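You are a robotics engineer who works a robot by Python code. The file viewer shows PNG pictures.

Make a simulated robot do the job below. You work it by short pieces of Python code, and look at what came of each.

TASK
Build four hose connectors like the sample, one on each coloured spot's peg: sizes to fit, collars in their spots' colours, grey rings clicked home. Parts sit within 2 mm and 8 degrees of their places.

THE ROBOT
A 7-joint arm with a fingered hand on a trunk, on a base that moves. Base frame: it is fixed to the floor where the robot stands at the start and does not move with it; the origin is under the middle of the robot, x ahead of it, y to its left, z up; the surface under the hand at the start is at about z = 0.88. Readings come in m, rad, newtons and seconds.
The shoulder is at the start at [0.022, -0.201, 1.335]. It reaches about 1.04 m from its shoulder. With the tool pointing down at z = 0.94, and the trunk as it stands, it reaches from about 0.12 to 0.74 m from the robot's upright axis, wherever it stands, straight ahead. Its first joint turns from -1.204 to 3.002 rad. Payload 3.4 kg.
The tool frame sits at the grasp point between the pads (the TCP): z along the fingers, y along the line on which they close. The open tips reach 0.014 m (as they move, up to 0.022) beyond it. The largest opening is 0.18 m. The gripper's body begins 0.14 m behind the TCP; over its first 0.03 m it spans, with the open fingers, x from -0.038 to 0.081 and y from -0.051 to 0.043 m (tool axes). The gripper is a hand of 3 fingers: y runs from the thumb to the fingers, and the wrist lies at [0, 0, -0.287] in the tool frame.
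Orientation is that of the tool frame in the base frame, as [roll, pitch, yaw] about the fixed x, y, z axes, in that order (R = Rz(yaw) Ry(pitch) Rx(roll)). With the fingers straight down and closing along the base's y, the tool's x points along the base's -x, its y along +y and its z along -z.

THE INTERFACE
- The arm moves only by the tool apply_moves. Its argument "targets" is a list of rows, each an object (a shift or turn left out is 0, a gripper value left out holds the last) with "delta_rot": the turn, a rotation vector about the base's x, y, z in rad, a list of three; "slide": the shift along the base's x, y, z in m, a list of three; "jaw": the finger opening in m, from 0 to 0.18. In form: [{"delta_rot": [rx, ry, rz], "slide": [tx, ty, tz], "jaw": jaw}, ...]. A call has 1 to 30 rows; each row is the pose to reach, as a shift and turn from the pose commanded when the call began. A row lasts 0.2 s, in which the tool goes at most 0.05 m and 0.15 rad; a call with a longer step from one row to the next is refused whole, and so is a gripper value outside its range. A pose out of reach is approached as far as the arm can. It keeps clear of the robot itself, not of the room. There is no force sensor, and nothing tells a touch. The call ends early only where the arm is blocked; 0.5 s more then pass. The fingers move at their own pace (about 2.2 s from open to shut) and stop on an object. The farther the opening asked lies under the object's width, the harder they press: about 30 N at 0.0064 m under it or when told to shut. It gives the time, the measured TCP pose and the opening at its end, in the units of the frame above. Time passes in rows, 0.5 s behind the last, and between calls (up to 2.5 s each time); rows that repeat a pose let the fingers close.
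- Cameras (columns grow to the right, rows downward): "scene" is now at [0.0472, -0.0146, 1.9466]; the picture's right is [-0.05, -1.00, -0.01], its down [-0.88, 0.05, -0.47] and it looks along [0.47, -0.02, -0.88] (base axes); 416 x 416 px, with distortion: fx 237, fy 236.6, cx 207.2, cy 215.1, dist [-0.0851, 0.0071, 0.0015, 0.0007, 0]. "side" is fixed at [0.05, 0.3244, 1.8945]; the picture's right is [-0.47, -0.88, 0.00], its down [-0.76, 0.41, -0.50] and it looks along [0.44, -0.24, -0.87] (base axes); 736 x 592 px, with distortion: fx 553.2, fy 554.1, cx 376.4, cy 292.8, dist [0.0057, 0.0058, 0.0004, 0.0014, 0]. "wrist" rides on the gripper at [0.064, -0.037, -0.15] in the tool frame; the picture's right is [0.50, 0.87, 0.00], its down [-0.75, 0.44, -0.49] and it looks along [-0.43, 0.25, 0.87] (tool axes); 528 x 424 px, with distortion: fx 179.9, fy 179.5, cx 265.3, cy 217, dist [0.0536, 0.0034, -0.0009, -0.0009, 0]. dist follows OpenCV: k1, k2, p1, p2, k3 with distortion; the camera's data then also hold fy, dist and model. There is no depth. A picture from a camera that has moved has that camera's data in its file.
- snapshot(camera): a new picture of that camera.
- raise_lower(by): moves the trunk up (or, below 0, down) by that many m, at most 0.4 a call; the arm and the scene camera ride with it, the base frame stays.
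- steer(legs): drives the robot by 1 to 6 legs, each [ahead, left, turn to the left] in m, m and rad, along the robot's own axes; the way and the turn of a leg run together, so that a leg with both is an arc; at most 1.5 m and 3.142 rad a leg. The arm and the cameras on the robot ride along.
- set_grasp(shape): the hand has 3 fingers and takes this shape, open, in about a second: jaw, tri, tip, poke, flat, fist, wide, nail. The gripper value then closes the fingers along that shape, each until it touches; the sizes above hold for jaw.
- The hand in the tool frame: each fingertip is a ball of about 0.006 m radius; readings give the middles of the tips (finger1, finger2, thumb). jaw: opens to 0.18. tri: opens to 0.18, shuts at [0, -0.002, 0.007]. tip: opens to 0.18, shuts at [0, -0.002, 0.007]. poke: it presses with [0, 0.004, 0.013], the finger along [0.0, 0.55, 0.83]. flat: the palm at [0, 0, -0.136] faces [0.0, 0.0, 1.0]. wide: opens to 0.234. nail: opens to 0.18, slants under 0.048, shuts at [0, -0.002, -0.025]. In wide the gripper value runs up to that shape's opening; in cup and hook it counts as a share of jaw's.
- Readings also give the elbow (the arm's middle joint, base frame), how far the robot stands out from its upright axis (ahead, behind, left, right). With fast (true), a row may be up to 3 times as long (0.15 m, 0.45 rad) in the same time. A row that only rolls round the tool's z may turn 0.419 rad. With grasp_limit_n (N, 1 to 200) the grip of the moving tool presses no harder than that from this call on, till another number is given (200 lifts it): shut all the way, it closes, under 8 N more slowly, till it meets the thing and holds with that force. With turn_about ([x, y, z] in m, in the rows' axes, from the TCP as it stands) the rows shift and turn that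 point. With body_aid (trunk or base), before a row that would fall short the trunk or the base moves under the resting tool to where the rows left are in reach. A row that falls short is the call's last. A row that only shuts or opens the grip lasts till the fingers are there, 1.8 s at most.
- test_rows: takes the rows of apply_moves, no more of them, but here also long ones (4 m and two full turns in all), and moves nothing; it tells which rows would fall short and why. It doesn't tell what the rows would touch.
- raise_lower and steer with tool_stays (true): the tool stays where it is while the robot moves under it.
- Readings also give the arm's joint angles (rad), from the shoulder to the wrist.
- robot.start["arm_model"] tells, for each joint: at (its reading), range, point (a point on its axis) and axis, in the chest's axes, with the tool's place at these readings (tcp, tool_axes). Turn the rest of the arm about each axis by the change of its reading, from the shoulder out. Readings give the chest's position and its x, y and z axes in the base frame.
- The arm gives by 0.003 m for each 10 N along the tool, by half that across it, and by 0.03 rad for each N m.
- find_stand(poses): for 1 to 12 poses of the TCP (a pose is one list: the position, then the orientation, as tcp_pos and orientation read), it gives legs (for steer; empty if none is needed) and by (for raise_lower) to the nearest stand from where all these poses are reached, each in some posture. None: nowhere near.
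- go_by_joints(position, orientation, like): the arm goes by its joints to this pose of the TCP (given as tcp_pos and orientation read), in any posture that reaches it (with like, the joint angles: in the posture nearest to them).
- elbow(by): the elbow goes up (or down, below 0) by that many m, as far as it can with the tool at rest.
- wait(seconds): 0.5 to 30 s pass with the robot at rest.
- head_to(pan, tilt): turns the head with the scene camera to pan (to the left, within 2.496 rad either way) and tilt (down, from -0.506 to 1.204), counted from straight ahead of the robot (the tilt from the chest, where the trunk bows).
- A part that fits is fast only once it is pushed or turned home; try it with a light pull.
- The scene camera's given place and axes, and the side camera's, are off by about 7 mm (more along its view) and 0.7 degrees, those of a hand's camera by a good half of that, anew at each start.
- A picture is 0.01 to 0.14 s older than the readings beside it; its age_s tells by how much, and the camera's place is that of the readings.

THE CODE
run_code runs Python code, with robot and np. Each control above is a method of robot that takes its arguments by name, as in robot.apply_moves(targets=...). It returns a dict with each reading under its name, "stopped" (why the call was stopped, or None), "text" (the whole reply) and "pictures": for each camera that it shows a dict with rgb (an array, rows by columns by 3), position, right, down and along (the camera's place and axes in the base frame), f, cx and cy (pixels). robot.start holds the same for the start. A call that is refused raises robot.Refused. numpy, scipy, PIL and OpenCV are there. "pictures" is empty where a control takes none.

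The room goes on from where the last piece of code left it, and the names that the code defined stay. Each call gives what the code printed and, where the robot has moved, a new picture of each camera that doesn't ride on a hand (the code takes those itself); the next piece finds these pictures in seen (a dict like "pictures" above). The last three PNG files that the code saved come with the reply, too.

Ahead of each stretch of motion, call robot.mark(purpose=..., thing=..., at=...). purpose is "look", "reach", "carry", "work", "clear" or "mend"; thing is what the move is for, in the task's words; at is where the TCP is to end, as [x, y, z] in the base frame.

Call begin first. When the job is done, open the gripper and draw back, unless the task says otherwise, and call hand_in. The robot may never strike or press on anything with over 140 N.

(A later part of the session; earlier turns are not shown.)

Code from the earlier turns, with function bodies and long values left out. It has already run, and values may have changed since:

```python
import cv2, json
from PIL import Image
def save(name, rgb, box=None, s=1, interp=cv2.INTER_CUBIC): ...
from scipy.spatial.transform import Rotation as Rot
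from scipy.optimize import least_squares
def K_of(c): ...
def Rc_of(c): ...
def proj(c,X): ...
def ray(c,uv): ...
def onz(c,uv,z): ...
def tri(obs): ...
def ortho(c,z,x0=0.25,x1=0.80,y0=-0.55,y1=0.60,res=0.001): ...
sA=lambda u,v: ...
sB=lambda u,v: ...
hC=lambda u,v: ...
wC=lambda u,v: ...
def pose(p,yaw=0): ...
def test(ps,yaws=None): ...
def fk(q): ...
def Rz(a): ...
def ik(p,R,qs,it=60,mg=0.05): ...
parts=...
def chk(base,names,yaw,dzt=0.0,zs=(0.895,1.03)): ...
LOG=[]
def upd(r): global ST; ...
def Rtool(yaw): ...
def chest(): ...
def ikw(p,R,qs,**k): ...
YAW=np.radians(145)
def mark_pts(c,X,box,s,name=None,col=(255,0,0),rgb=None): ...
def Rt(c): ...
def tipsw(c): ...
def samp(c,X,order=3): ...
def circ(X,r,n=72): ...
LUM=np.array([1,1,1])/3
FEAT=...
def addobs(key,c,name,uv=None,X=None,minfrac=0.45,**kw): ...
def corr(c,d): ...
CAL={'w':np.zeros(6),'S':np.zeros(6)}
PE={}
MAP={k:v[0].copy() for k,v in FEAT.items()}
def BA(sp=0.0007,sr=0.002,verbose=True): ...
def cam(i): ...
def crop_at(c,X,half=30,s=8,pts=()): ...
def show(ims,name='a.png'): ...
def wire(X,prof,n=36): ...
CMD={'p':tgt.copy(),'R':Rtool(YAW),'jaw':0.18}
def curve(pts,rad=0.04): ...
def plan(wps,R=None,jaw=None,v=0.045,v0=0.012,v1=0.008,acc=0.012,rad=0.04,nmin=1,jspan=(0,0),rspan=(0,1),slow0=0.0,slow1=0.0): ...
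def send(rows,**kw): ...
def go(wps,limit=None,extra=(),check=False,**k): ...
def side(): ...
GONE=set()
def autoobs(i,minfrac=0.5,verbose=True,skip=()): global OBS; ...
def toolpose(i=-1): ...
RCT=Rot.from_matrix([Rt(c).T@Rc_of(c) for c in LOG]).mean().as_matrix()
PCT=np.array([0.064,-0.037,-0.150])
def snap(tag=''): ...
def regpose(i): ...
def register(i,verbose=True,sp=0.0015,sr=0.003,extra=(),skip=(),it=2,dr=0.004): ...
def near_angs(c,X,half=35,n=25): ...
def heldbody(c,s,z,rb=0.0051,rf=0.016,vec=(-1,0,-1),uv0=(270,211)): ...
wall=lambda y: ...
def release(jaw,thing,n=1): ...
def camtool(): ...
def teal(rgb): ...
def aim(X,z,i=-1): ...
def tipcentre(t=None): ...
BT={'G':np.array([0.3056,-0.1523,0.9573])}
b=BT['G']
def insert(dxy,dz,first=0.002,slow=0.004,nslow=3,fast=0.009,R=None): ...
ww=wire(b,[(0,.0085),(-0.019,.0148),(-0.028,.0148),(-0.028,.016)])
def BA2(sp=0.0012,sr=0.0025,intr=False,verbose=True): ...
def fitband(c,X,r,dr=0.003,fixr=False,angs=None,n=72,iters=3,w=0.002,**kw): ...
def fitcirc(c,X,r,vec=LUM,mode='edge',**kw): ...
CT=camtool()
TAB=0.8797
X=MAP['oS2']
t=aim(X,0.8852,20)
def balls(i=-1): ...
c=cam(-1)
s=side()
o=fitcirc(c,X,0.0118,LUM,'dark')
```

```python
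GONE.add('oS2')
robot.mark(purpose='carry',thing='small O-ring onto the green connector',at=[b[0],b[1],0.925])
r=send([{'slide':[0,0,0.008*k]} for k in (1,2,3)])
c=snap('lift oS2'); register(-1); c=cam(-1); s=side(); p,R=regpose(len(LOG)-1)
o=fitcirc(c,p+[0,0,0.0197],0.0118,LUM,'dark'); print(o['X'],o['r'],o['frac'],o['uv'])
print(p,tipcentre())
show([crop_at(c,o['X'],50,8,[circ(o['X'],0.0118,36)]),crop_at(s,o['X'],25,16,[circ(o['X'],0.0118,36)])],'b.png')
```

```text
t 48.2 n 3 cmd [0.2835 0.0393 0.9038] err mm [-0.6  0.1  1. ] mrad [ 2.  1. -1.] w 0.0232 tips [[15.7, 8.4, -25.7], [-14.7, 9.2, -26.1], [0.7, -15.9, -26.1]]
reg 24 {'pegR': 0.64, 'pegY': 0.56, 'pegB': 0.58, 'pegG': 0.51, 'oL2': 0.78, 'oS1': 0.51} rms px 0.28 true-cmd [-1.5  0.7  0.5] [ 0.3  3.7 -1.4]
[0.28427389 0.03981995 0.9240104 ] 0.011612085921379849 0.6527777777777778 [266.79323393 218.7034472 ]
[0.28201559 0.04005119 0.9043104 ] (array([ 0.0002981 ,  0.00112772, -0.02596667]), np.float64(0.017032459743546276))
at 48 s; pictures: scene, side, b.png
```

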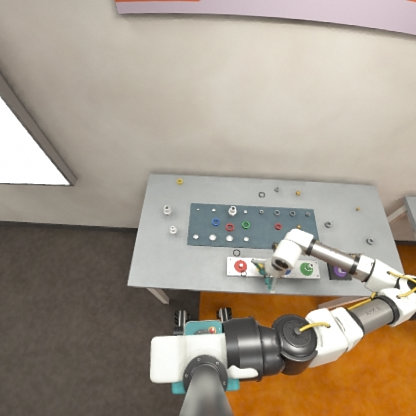

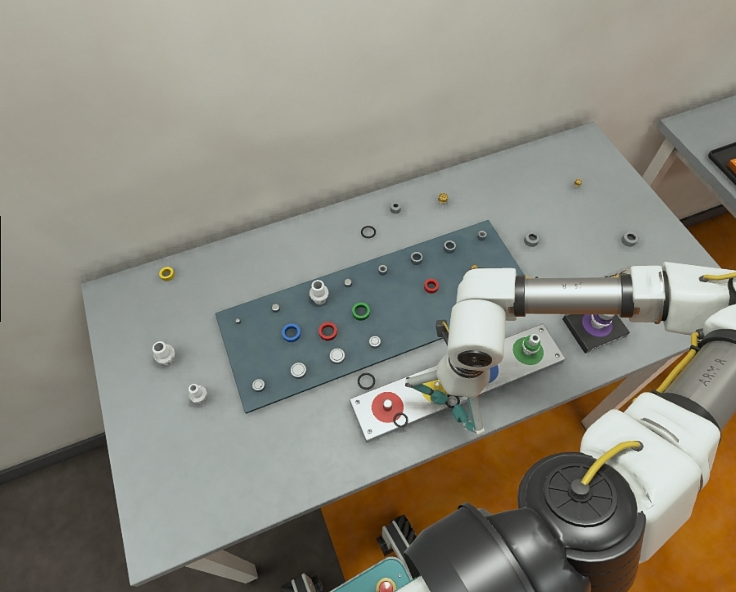

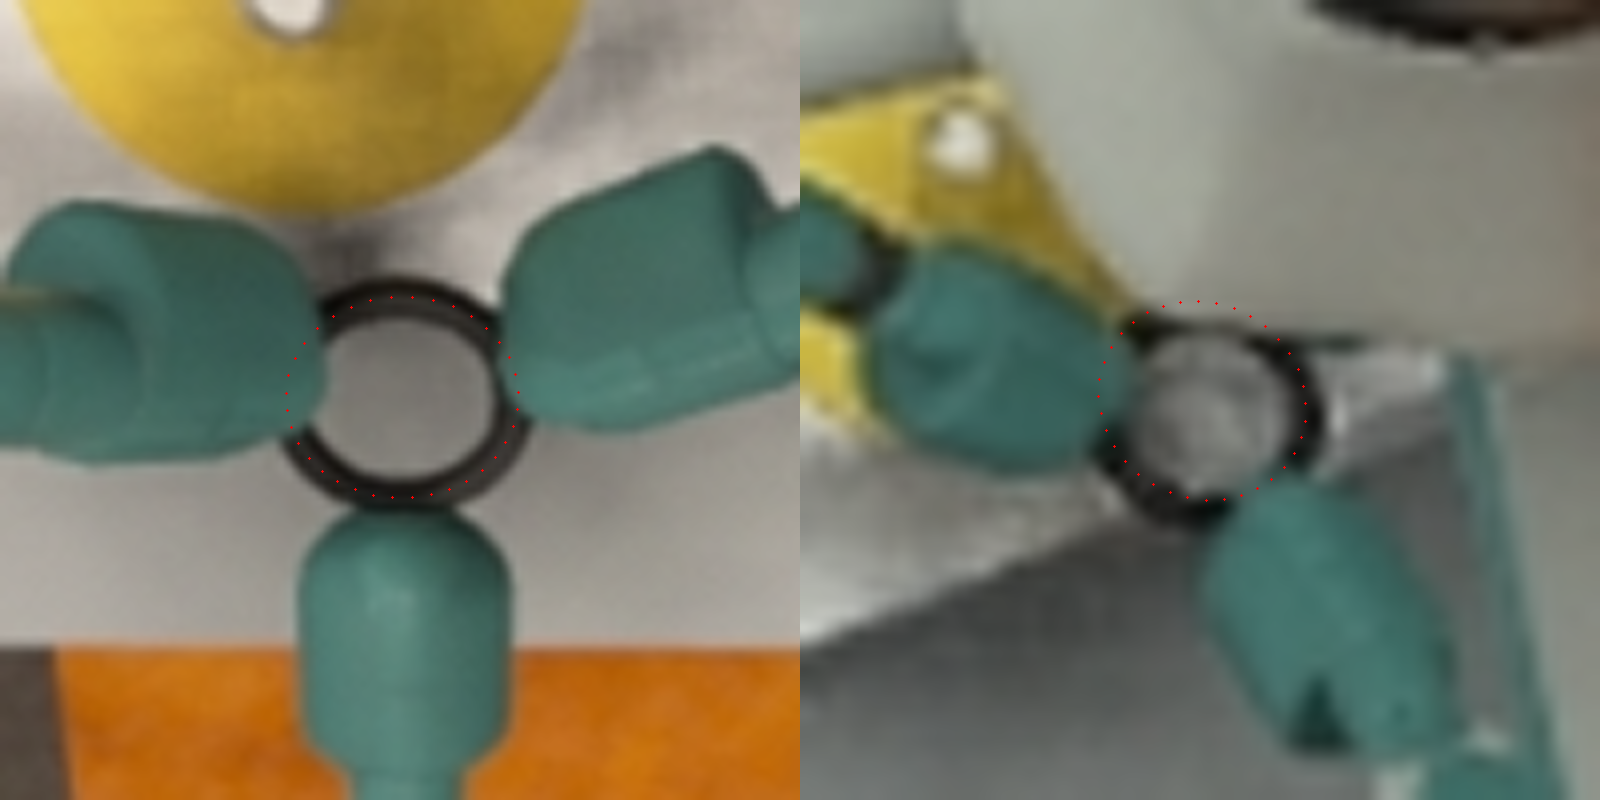

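```python
print('card corner',tri([(cam(7),wC(925,360)),(cam('S'),sB(737,497))]))
print('card foot',tri([(cam(7),wC(722,296)),(cam('S'),sB(665,622))]))
print('card other top',onz(cam('S'),[sB(915,432)],1.005))
Image.fromarray(np.hstack([cv2.resize(s['rgb'][350:450,390:500],None,fx=8,fy=8,interpolation=cv2.INTER_CUBIC)])).save('a.png')
save('b.png',LOG[-1]['rgb'],None,2)
p,R=regpose(len(LOG)-1)
# knuckles: the ray of each, cut with its finger's plane
for nm,uv,ang in (('thumb',(50,200),-90),('finger1',(461,195),30)):
    d=ray(CT,[uv])[0]; n=np.array([-np.sin(np.radians(ang)),np.cos(np.radians(ang)),0]); t_=-(CT['position']@n)/(d@n); P=CT['position']+t_*d
    print(nm,P.round(4),np.hypot(*P[:2]).round(4))
```

```text
card corner (array([ 0.3343763 , -0.26361374,  1.02543184]), [array([-1.9,  0.3]), array([ 0.2, -0.3])])
card foot (array([ 0.33381071, -0.26814987,  0.89912387]), [array([0.3, 0.1]), array([-0.2,  0.1])])
card other top [[ 0.32993548 -0.37518512  1.005     ]]
thumb [ 0.     -0.0919 -0.0821] 0.0919
finger1 [ 0.0775  0.0448 -0.0756] 0.0895
at 48 s; pictures: a.png, b.png
```

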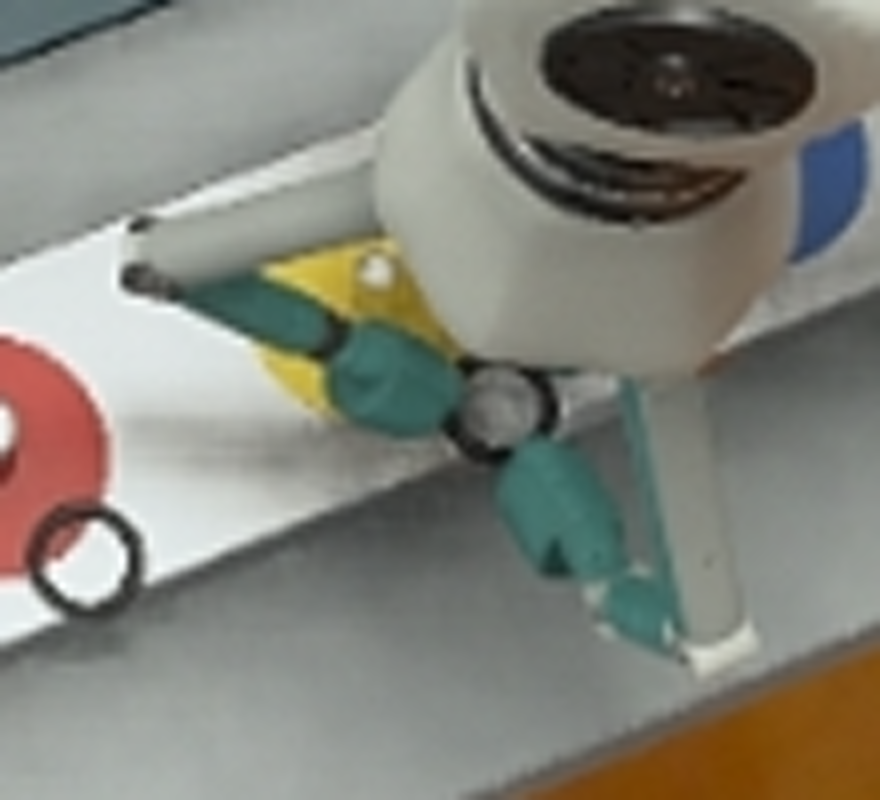

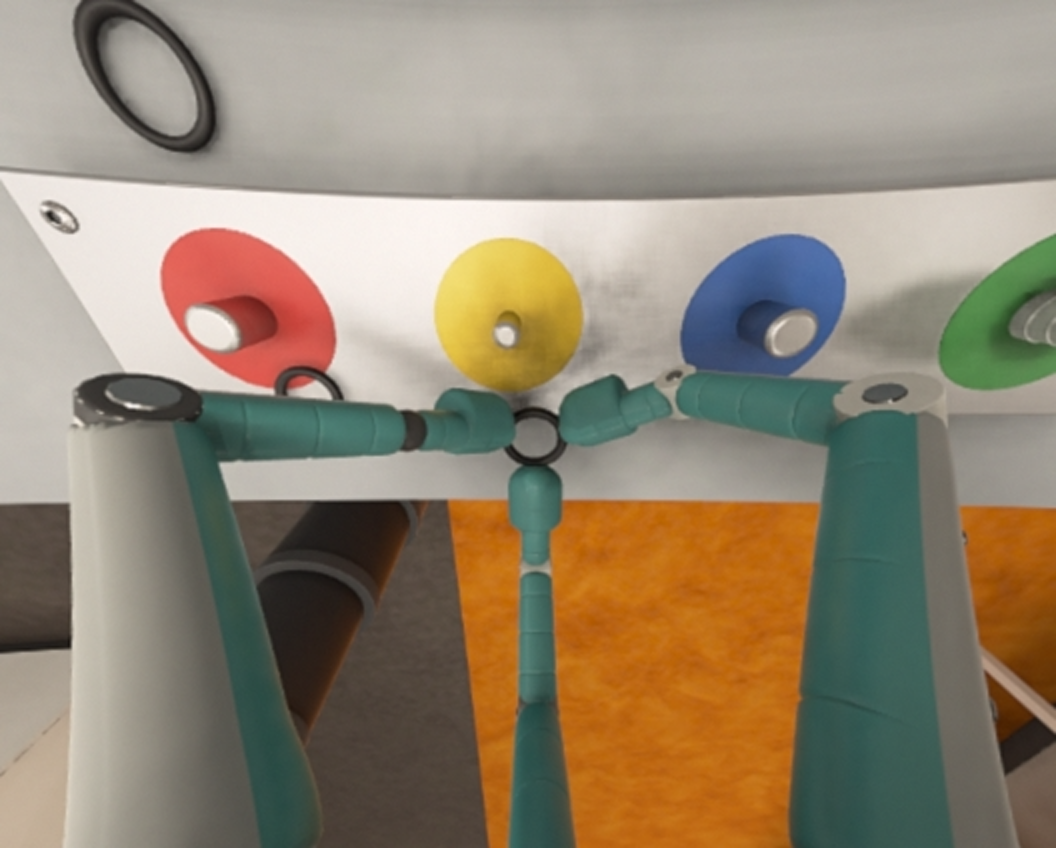

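```python
b=np.r_[MAP['pegG'][:2],0.9575]; BT['G']=b
r=go([CMD['p']+[0,0,0.062],[b[0],b[1],0.968],[b[0]-0.001,b[1]-0.0008,0.947]],R=Rtool(np.radians(170)),rspan=(0.1,0.8),rad=[0.04,0.018],v=0.035,check=True)
c=snap('oS2 over G'); register(-1); c=cam(-1); s=side(); p,R=regpose(len(LOG)-1)
o=fitcirc(c,p+[0,0,0.0185],0.0118,LUM,'dark',fixr=True); print(o['X'],o['r'],o['frac'],o['uv'])
o2=fitcirc(s,o['X'],0.0118,LUM,'dark',fixr=True); print(o2['X'],o2['frac'],tri([(c,o['uv']),(s,o2['uv'])]))
ob=fitcirc(c,b,0.0051,LUM,dr=0.002); print('body',ob['X'].round(4),ob['frac'])
print(p,tipcentre())
ww=[circ(o['X'],0.0118,36)]+wire(b,[(0,.0051),(0,.008)])
show([crop_at(c,o['X'],33,12,ww),crop_at(s,o['X'],22,18,ww)],'b.png')
```

```text
t 50.9 n 9 cmd [ 0.3046 -0.1534  0.947 ] err mm [-0.2 -2.  -0.8] mrad [ 1.  1. -0.] w 0.0232 tips [[15.7, 8.4, -25.7], [-14.7, 9.2, -26.1], [-0.1, -16.7, -26.0]]
reg 25 {'pegY': 0.75, 'pegB': 0.76, 'pegG': 0.56} rms px 0.23 true-cmd [-0.7 -1.3  0.9] [-2.3  4.6  0.9]
[ 0.30575502 -0.15397838  0.96641483] 0.0118 0.4444444444444444 [266.69997377 218.35280287]
[ 0.30445595 -0.15345189  0.96641483] 0.6388888888888888 (array([ 0.30489911, -0.15429395,  0.96481113]), [array([-0., -0.]), array([ 0., -0.])])
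Traceback (most recent call last):
  File "code44", line 7, in <module>
    ob=fitcirc(c,b,0.0051,LUM,dr=0.002); print('body',ob['X'].round(4),ob['frac'])
                                                      ~~^^^^^
TypeError: 'NoneType' object is not subscriptable
at 51 s; pictures: scene, side
```

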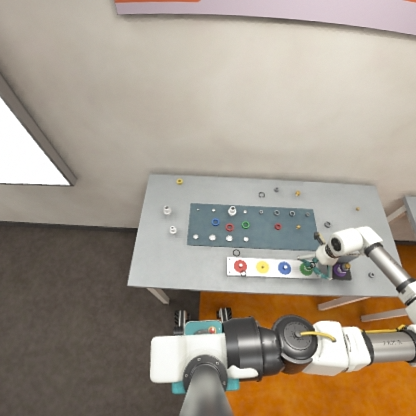

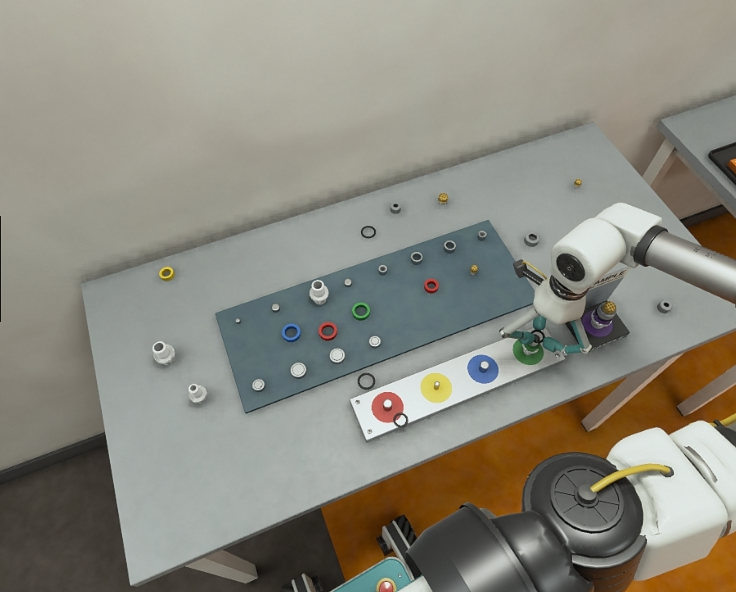

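```python
Xo=np.array([0.3049,-0.1543,0.9648])
ww=[circ(Xo,0.0118,36)]+wire(b,[(0,.0051),(0,.008)])
show([crop_at(c,Xo,33,12,ww),crop_at(s,Xo,22,18,ww)],'b.png'); print(p,tipcentre())
```

```text
[ 0.30395113 -0.15468916  0.94791483] (array([ 0.00028372,  0.00058136, -0.02593333]), np.float64(0.017285623036475257))
at 51 s; pictures: b.png
```

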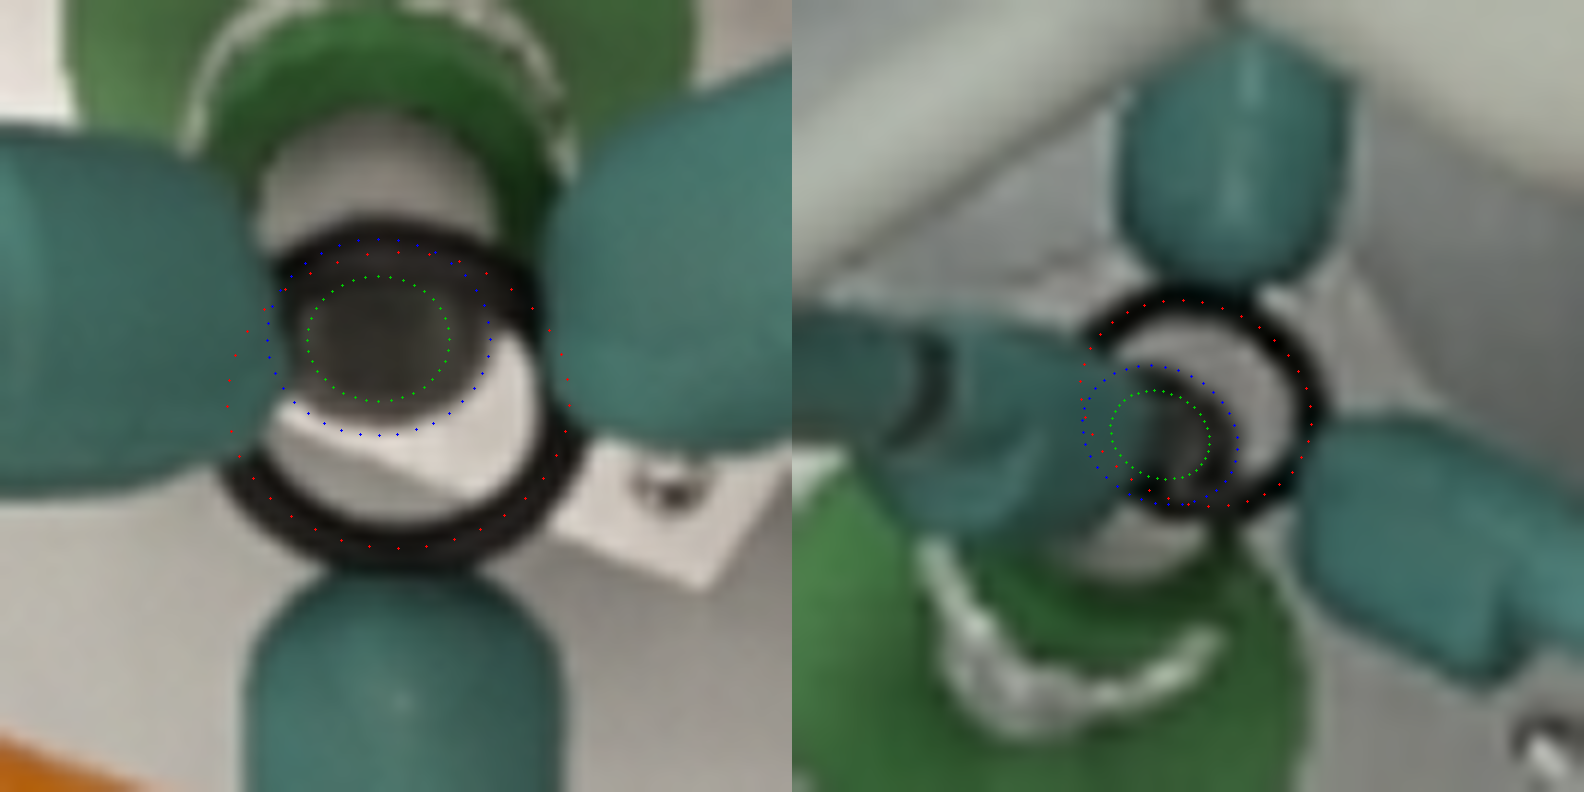

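```python
r=insert((0.0005,0.0018),0.021,first=0.002,slow=0.004)
c=snap('oS2 down'); register(-1); c=cam(-1); s=side(); p,R=regpose(len(LOG)-1)
Xo=b+[0,0,0.9438-b[2]]
ww=[circ(Xo,0.0118,36)]+wire(b,[(0,.0051),(0,.008)])
show([crop_at(c,Xo,33,12,ww),crop_at(s,Xo,22,18,ww)],'b.png'); print(p,tipcentre())
```

```text
t 52.5 n 6 cmd [ 0.3051 -0.1516  0.926 ] err mm [ 0.9 -0.  -0.9] mrad [ 1.  1. -0.] w 0.0231 tips [[15.7, 8.4, -25.7], [-14.0, 8.1, -26.4], [-0.1, -16.7, -26.0]]
reg 26 {'pegY': 0.58, 'pegB': 0.72, 'pegG': 0.43} rms px 0.22 true-cmd [-0.5 -0.   0.3] [-0.3  3.1  0.3]
[ 0.30464658 -0.15162942  0.92634686] (array([ 0.00093158,  0.00017355, -0.02603333]), np.float64(0.01690505095356647))
at 53 s; pictures: scene, side, b.png
```

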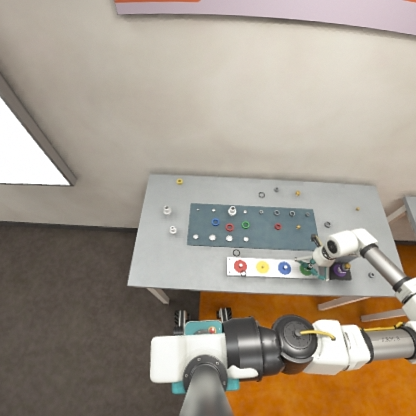

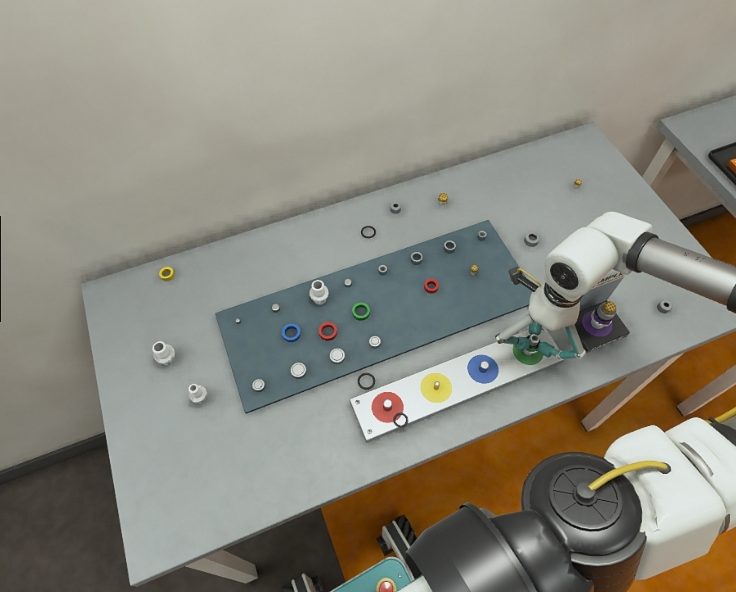

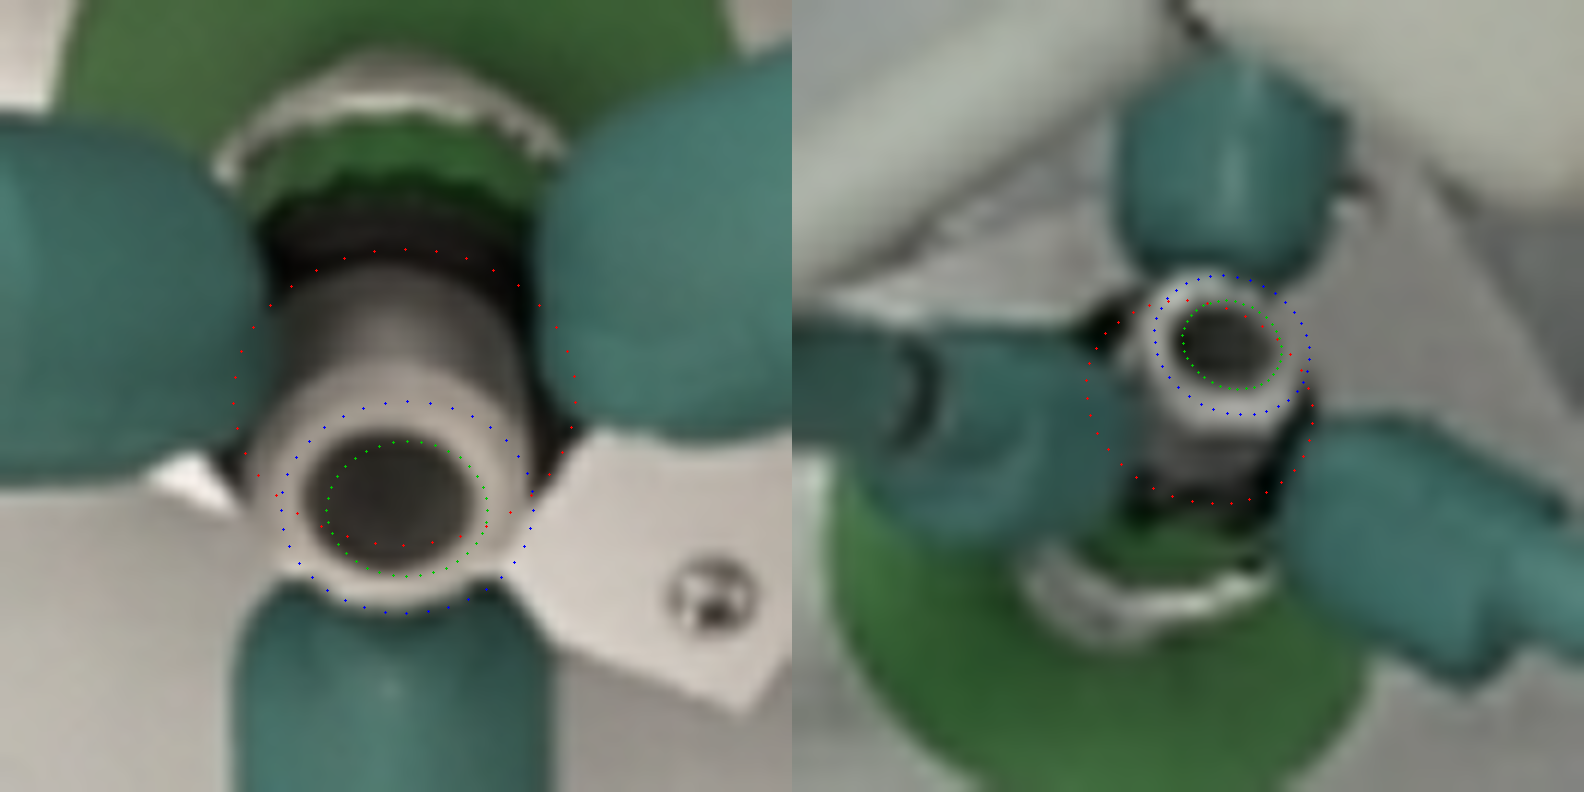

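```python
release(0.04,'O-ring on the green connector')
c=snap('oS2 released'); register(-1); i1=len(LOG)-1
s=side(); HB=0.058
o=fitcirc(s,onz(s,[parts['bodyL1'][0]],TAB+HB)[0],0.0085,LUM,dr=0.003); L1=o['X']; print('L1',L1,o['r'],o['frac'])
robot.mark(purpose='reach',thing='large white body for the blue spot',at=[L1[0],L1[1],0.929])
r=go([CMD['p']+[0,0,0.085],[L1[0],L1[1],1.03]],R=Rtool(YAW),rspan=(0.25,0.8),rad=0.05,v1=0.012,check=True)
r=upd(robot.set_grasp(shape='jaw')); CMD['jaw']=0.18
c=snap('over L1'); register(-1); c=cam(-1); s=side(); save('a.png',c['rgb'],None,2)
o=fitcirc(c,L1,0.0085,LUM,dr=0.003); print(o['X'],o['r'],o['frac'])
Xo=np.r_[b[:2],0.9418]; ww=[circ(Xo,0.0118,36)]+wire(b,[(0,.0051)])
show([crop_at(cam(i1),Xo,33,12,ww),crop_at(s,Xo,22,18,ww)],'b.png')
```

```text
t 53.7 n 1 cmd [ 0.3051 -0.1516  0.926 ] err mm [ 0.8 -0.3 -1. ] mrad [ 1.  1. -0.] w 0.0398 tips [[22.8, 13.1, -25.3], [-23.3, 13.7, -25.2], [0.3, -25.9, -24.9]]
reg 27 {'pegY': 0.57, 'pegB': 0.72, 'pegG': 0.42} rms px 0.23 true-cmd [-0.6 -0.3  0.1] [0.7 2.9 0.8]
L1 [0.63052158 0.48036238 0.9377    ] 0.008506246118754524 1.0
t 59.1 n 20 cmd [0.6305 0.4804 1.03  ] err mm [-0.1  1.5  0.1] mrad [ 2.  1. -1.] w 0.0393 tips [[22.8, 13.1, -25.3], [-22.9, 12.7, -24.0], [0.3, -25.9, -24.9]]
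reg 28 {'pegY': 0.61, 'disc0': 0.97, 'disc1': 0.97, 'disc2': 0.36, 'disc3': 0.99} rms px 0.25 true-cmd [ 1.2  1.3 -1.4] [ 2.9 13.3 -6.2]
[0.63140265 0.47989851 0.9377    ] 0.0087097643487031 1.0
at 60 s; pictures: scene, side, a.png, b.png
```

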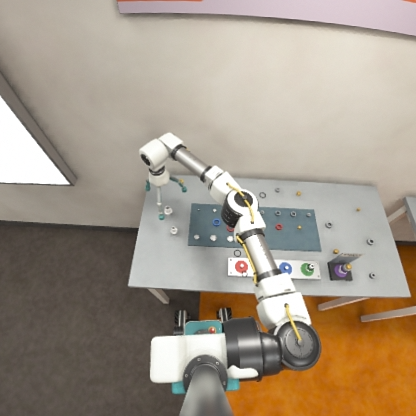

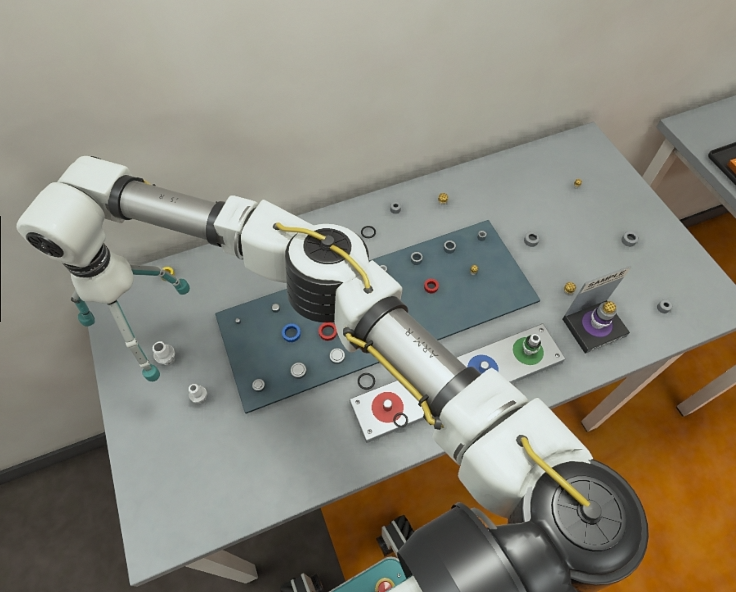

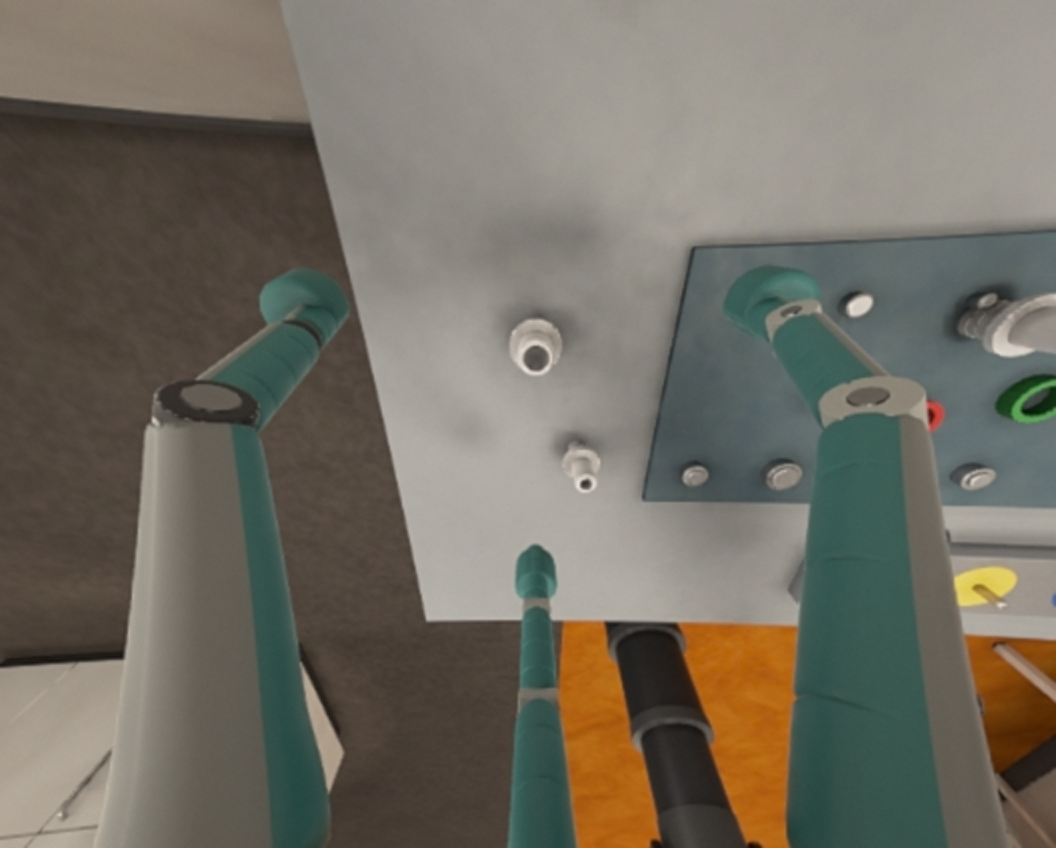

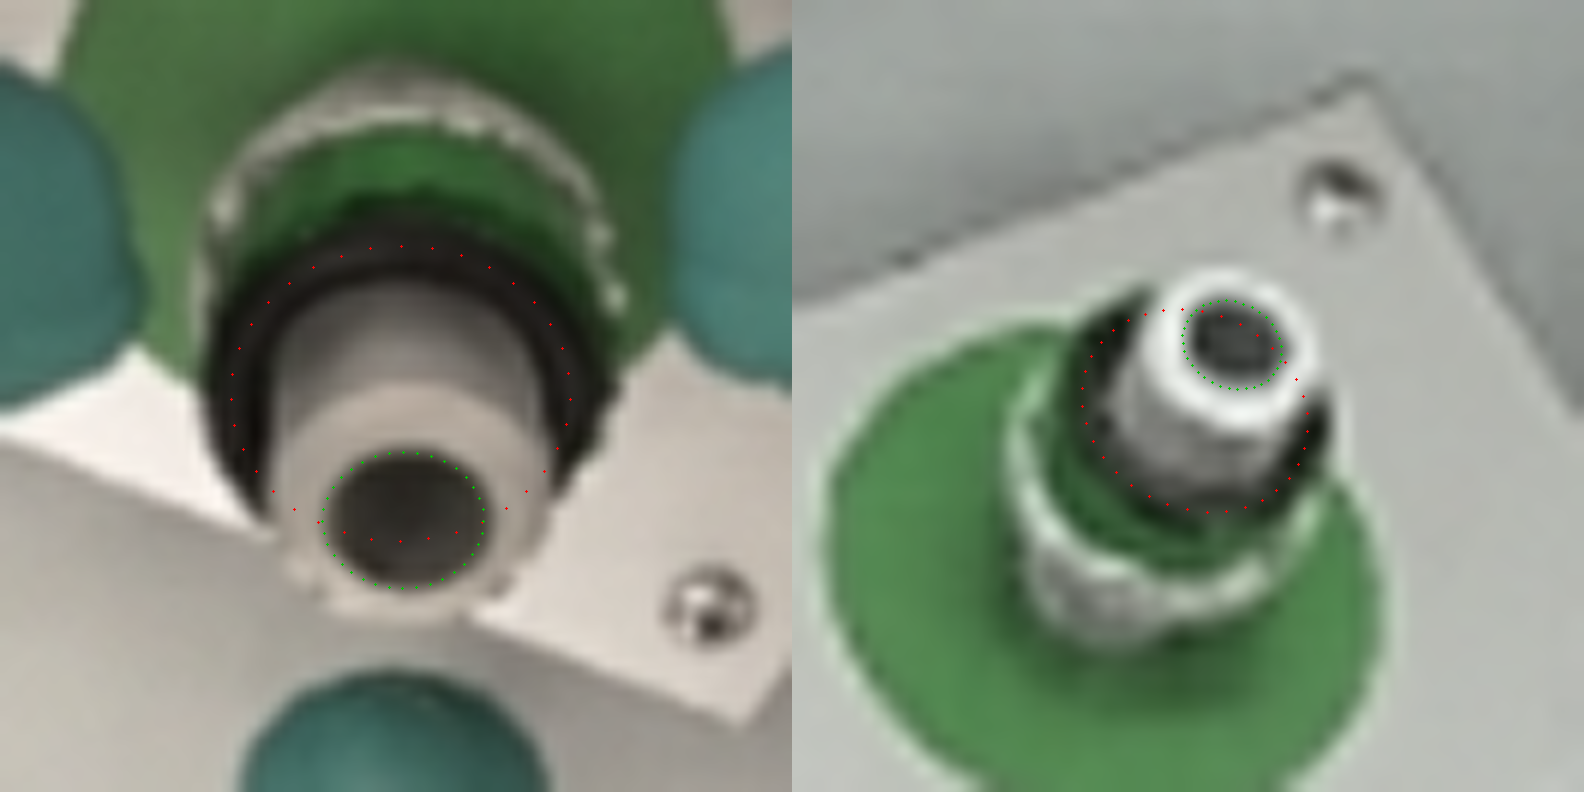

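```python
def prior(i):
    c=LOG[i]; pc,Rc=toolpose(i)
    p=(pc+c['tcp']+c['cp'])/3; R=Rot.from_matrix([Rc,Rt(c)]).mean().as_matrix()
    if np.linalg.norm(c['tcp']-c['cp'])>0.0025: p=(pc+c['tcp'])/2
    Rk=Rc_of(c); return np.r_[Rk.T@(p+R@PCT-c['position']),Rot.from_matrix(Rk.T@R@RCT).as_rotvec()]
def register(i,verbose=True,sp=0.0008,sr=0.002,extra=(),skip=(),it=2,dr=0.004,maxd=0.42):
    if i<0: i+=len(LOG)
    d0=prior(i); PE[i]=d0.copy()
    for k_ in range(it):
        c=cam(i); E=[]; used={}
        fe=[(k,MAP[k],FEAT[k][1]+(0.0003 if k.startswith('peg') else 0.0),FEAT[k][2],FEAT[k][3]) for k in FEAT if FEAT[k][3] and k not in GONE and k not in skip]+list(extra)
        for k,X,r_,vec,mode in fe:
            D=np.linalg.norm(X-c['position'])
            if ((X-c['position'])@c['along'])/D<0.4 or D>maxd: continue
            if k.startswith('disc') and (c['position'][2]-X[2])/D<0.8: continue
            u,v=proj(c,X)[0]
            if not(-15<u<543 and -15<v<439): continue
            o=fitcirc(c,X,r_,vec,mode,dr=dr if k_==0 else 0.002,fixr=(mode=='edge' and k.startswith('peg')))
            if o and o['frac']>=0.35 and abs(o['r']-r_)<0.0009 and np.linalg.norm(o['X']-X)<(0.005 if k_==0 else 0.002):
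                d=np.linalg.norm(o['pts'][:,:2]-o['X'][:2],axis=1)-o['r']; pix=D/c['f']
                P=o['pts'][np.abs(d)<0.5*pix]
                E.append((X,o['r'] if o['frac']>0.8 else r_,ray(c,proj(c,P))@Rc_of(c),pix)); used[k]=round(float(o['frac']),2)
        if not E: PE[i]=d0.copy(); break
        def f(d):
            cc=corr(corr(LOG[i],d),CAL['w']); R=Rc_of(cc); out=[(d-d0)/([sp]*3+[sr]*3)]
            for X,r_,D,pix in E:
                dd=D@R.T; P=cc['position']+dd*((X[2]-cc['position'][2])/dd[:,2])[:,None]
                out.append((np.linalg.norm(P[:,:2]-X[:2],axis=1)-r_)/pix/0.9)
            return np.concatenate(out)
        o=least_squares(f,PE[i],x_scale=0.001,loss='soft_l1',f_scale=1.5); PE[i]=o.x
    if verbose:
        p,R=regpose(i)
        print('reg',i,used,'rms px %.2f'%(0.9*np.sqrt(np.mean(o.fun[6:]**2)) if E else 0),'true-cmd',((p-LOG[i]['cp'])*1000).round(1),(Rot.from_matrix(R@LOG[i]['cR'].T).as_rotvec()*1000).round(1))
    return len(E)
register(-1); o=fitcirc(cam(-1),L1,0.0085,LUM,dr=0.003); print(o['X'])
t=aim(o['X'],TAB+HB-0.009); d=t-CMD['p']; print(t)
fr=[0.04,0.12,0.24,0.38,0.53,0.68,0.81,0.92,1.0]
r=send([{'slide':list(map(float,d*[min(1,3*f_),min(1,3*f_),f_])),'jaw':0.04} for f_ in fr])
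c=snap('at L1'); register(-1); c=cam(-1); p,R=regpose(len(LOG)-1)
o=fitcirc(c,L1,0.0085,LUM,dr=0.003); print(o['X'],o['r'],o['frac'],o['uv'],'tool',p, 'offset',((o['X']-p)*1000).round(1))
f_=fitcirc(c,o['X']-[0,0,.035],.0195,-LUM,dr=0.002,angs=near_angs(c,o['X'],100,50)); print(f_['X']-o['X'],f_['r'],f_['frac'])
profL=[(0,.012),(-.028,.012),(-.028,.0195),(-.035,.0195),(-.058,.0125)]
show([crop_at(c,p,50,10,wire(o['X'],profL,24)+balls())],'b.png')
```

```text
reg 28 {} rms px 0.00 true-cmd [-0.3  0.8 -0. ] [ 1.   2.2 -3.3]
[0.63048413 0.47926589 0.9377    ]
[0.63080988 0.47845694 0.92872372]
t 62.6 n 9 cmd [0.6308 0.4785 0.9287] err mm [ 1.   0.5 -0.3] mrad [ 1.  2. -1.] w 0.0406 tips [[22.8, 12.5, 7.4], [-23.2, 12.3, 7.1], [0.2, -27.1, 7.3]]
reg 29 {} rms px 0.00 true-cmd [ 0.4  1.2 -0.3] [ 2.1  2.1 -2.8]
[0.63070507 0.4790058  0.9377    ] 0.008804007548571897 1.0 [267.43551852 215.48136063] tool [0.63125426 0.47963788 0.92840332] offset [-0.5 -0.6  9.3]
[-0.00114089  0.00021486 -0.035     ] 0.020371782837094423 0.58
at 63 s; pictures: scene, side, b.png
```

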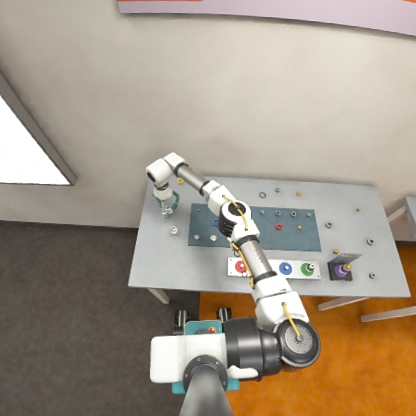

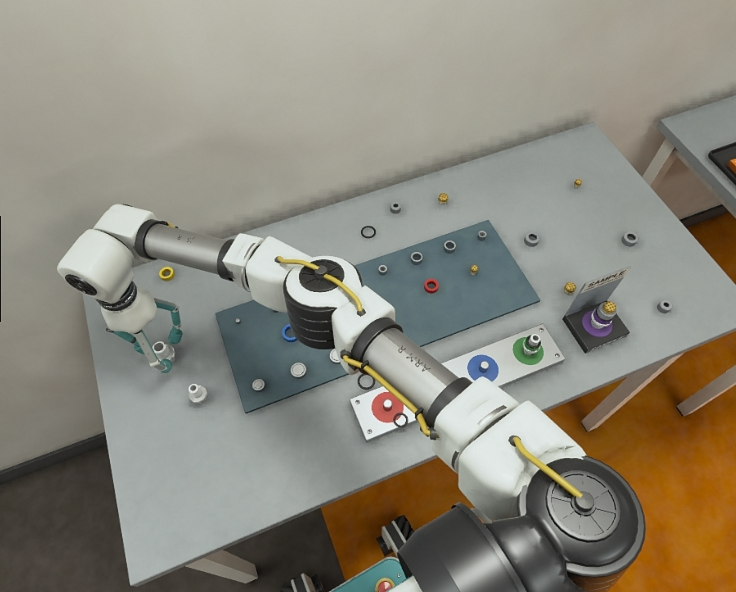

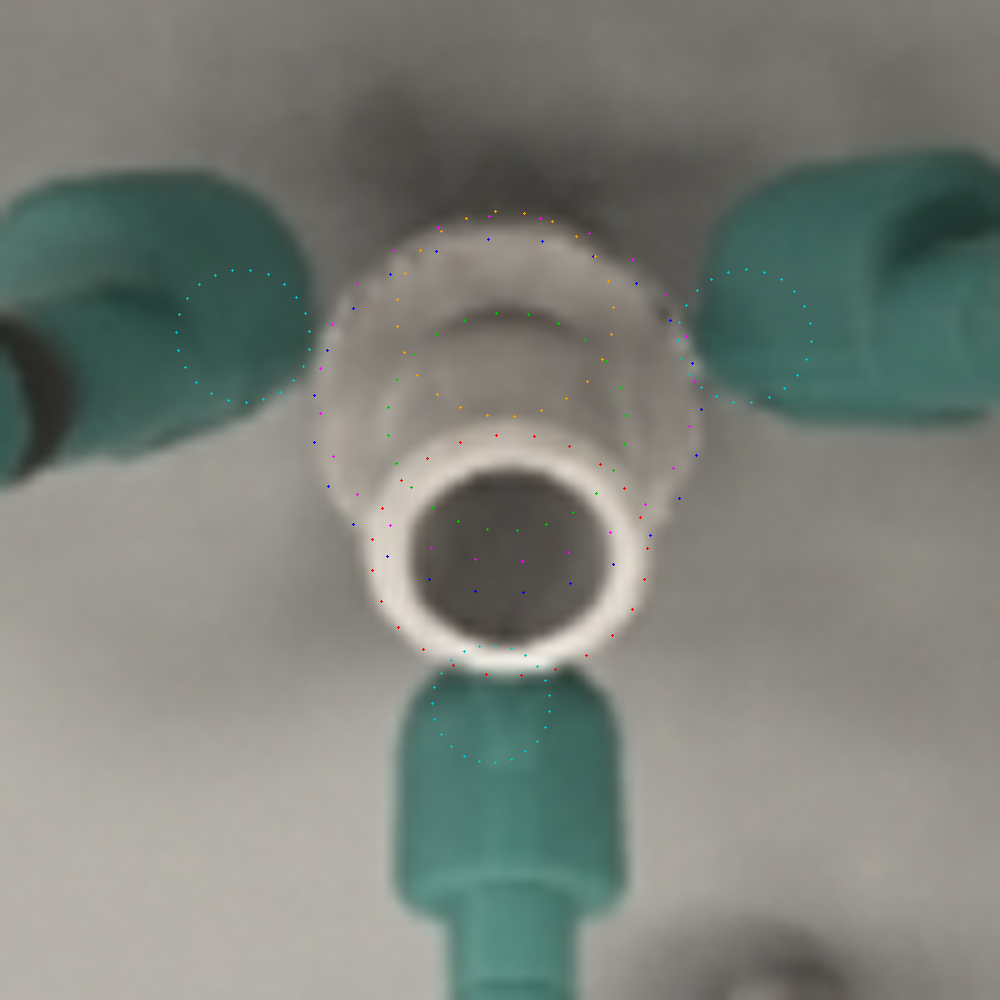

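```python
GRIP=np.array([0.00055,0.00095,0])
def aim(X,z,i=-1):
    if i<0: i+=len(LOG)
    p,R=regpose(i); e=p+R@GRIP-LOG[i]['cp']
    return np.array([X[0]-e[0],X[1]-e[1],z-e[2]*0.5])
def bodytilt(c,T,rf,vec=-LUM,half=28):
    f_=fitcirc(c,T-[0,0,.035],rf,vec,dr=0.0025,fixr=True,angs=near_angs(c,T,half,40)); return ((f_['X']-T)[:2]*1000).round(1),round(f_['frac'],2)
print('upright ref',bodytilt(c,o['X'],.0195))
r=send([{'slide':[-0.0003,0.0002,0],'jaw':0.0}],grasp_limit_n=7)
c=snap('closed L1'); register(-1); c=cam(-1); p,R=regpose(len(LOG)-1)
o=fitcirc(c,L1,0.0085,LUM,dr=0.003); print(o['X'],o['r'],o['frac'],o['uv'],'offset',((o['X']-p)*1000).round(1),bodytilt(c,o['X'],.0195),tipcentre())
show([crop_at(c,p,50,10,wire(o['X'],profL,24))],'b.png')
```

```text
upright ref (array([-0.7,  1.9]), np.float64(0.82))
t 64.0 n 1 cmd [0.6305 0.4787 0.9287] err mm [ 1.   0.6 -0.7] mrad [ 1.  2. -2.] w 0.0229 tips [[14.5, 8.9, 7.4], [-14.1, 7.6, 7.1], [0.6, -17.2, 6.1]]
reg 30 {} rms px 0.00 true-cmd [ 0.4  1.3 -0.6] [ 2.1  2.1 -3.4]
[0.63075552 0.4779395  0.9377    ] 0.008858358246598955 1.0 [268.94324993 215.1334545 ] offset [-0.2 -2.   9.5] (array([0.3, 0.7]), np.float64(1.0)) (array([ 0.00059528, -0.00044614,  0.00686667]), np.float64(0.016753855742703903))
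at 64 s; pictures: scene, side, b.png
```

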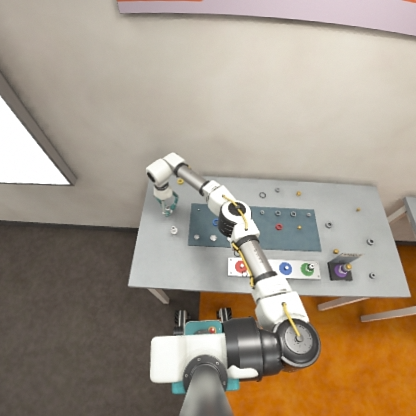

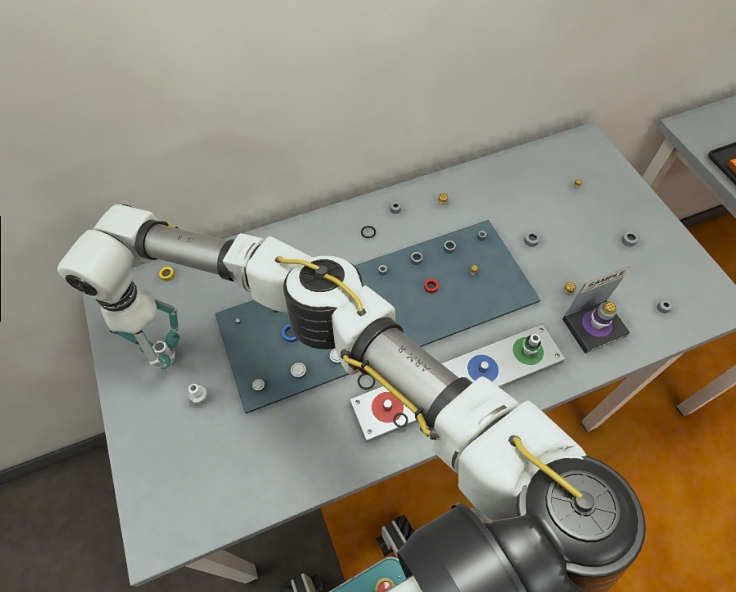

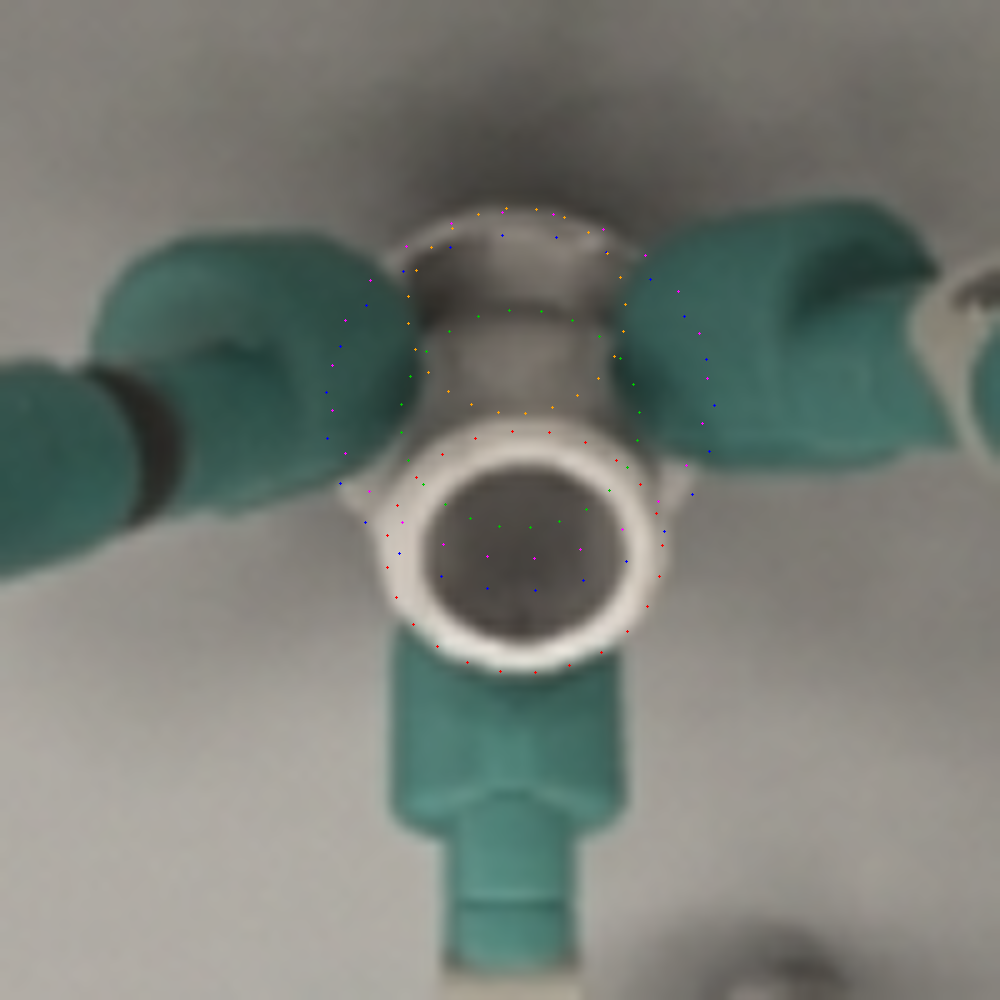

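```python
off=o['X']-p; g=MAP['pegB']
robot.mark(purpose='carry',thing='large white body onto the blue spot\'s peg',at=[g[0],g[1],0.948])
tx,ty=g[0]-off[0],g[1]-off[1]-0.0005
r=go([CMD['p']+[0,0,0.085],[tx,ty,1.01],[tx,ty,0.974]],rad=[0.05,0.025],v0=0.008,check=True)
c=snap('L1 over B'); register(-1); c=cam(-1); s=side(); p,R=regpose(len(LOG)-1)
T=heldbody(c,s,p[2]+off[2],rb=0.0087,rf=0.0195,vec=(-1,-.5,0),uv0=(269,215)); print('peg',g)
show([crop_at(s,g+[0,0,.05],30,14,wire(T,profL,24)+[circ(g,.03,36)]),crop_at(c,g+[0,0,.06],35,12,wire(T,profL,24)+[circ(g,.03,36)])])
```

```text
t 69.2 n 19 cmd [ 0.3156 -0.0515  0.974 ] err mm [-0.1 -0.8  0.4] mrad [-0.  3. -3.] w 0.0223 tips [[14.5, 8.9, 7.4], [-14.1, 7.6, 7.1], [-0.2, -16.2, 7.3]]
reg 31 {'pegR': 0.9, 'pegY': 0.68, 'pegB': 0.49, 'pegG': 0.5, 'oL2': 0.97, 'oS1': 0.99} rms px 0.26 true-cmd [-0.8  0.   0.5] [ 0.2  0.5 -1.7]
wrist top [ 0.3149 -0.0537  0.984 ] uv [269.2 214.8] r 0.00886
tri top [ 0.3151 -0.0535  0.9842] [array([-0.2, -0.1]), array([ 0.1, -0. ])]
flange off [  0.6   0.3 -35. ] 0.92
peg [ 0.3154006  -0.05302189  0.89983315]
at 69 s; pictures: scene, side, a.png
```

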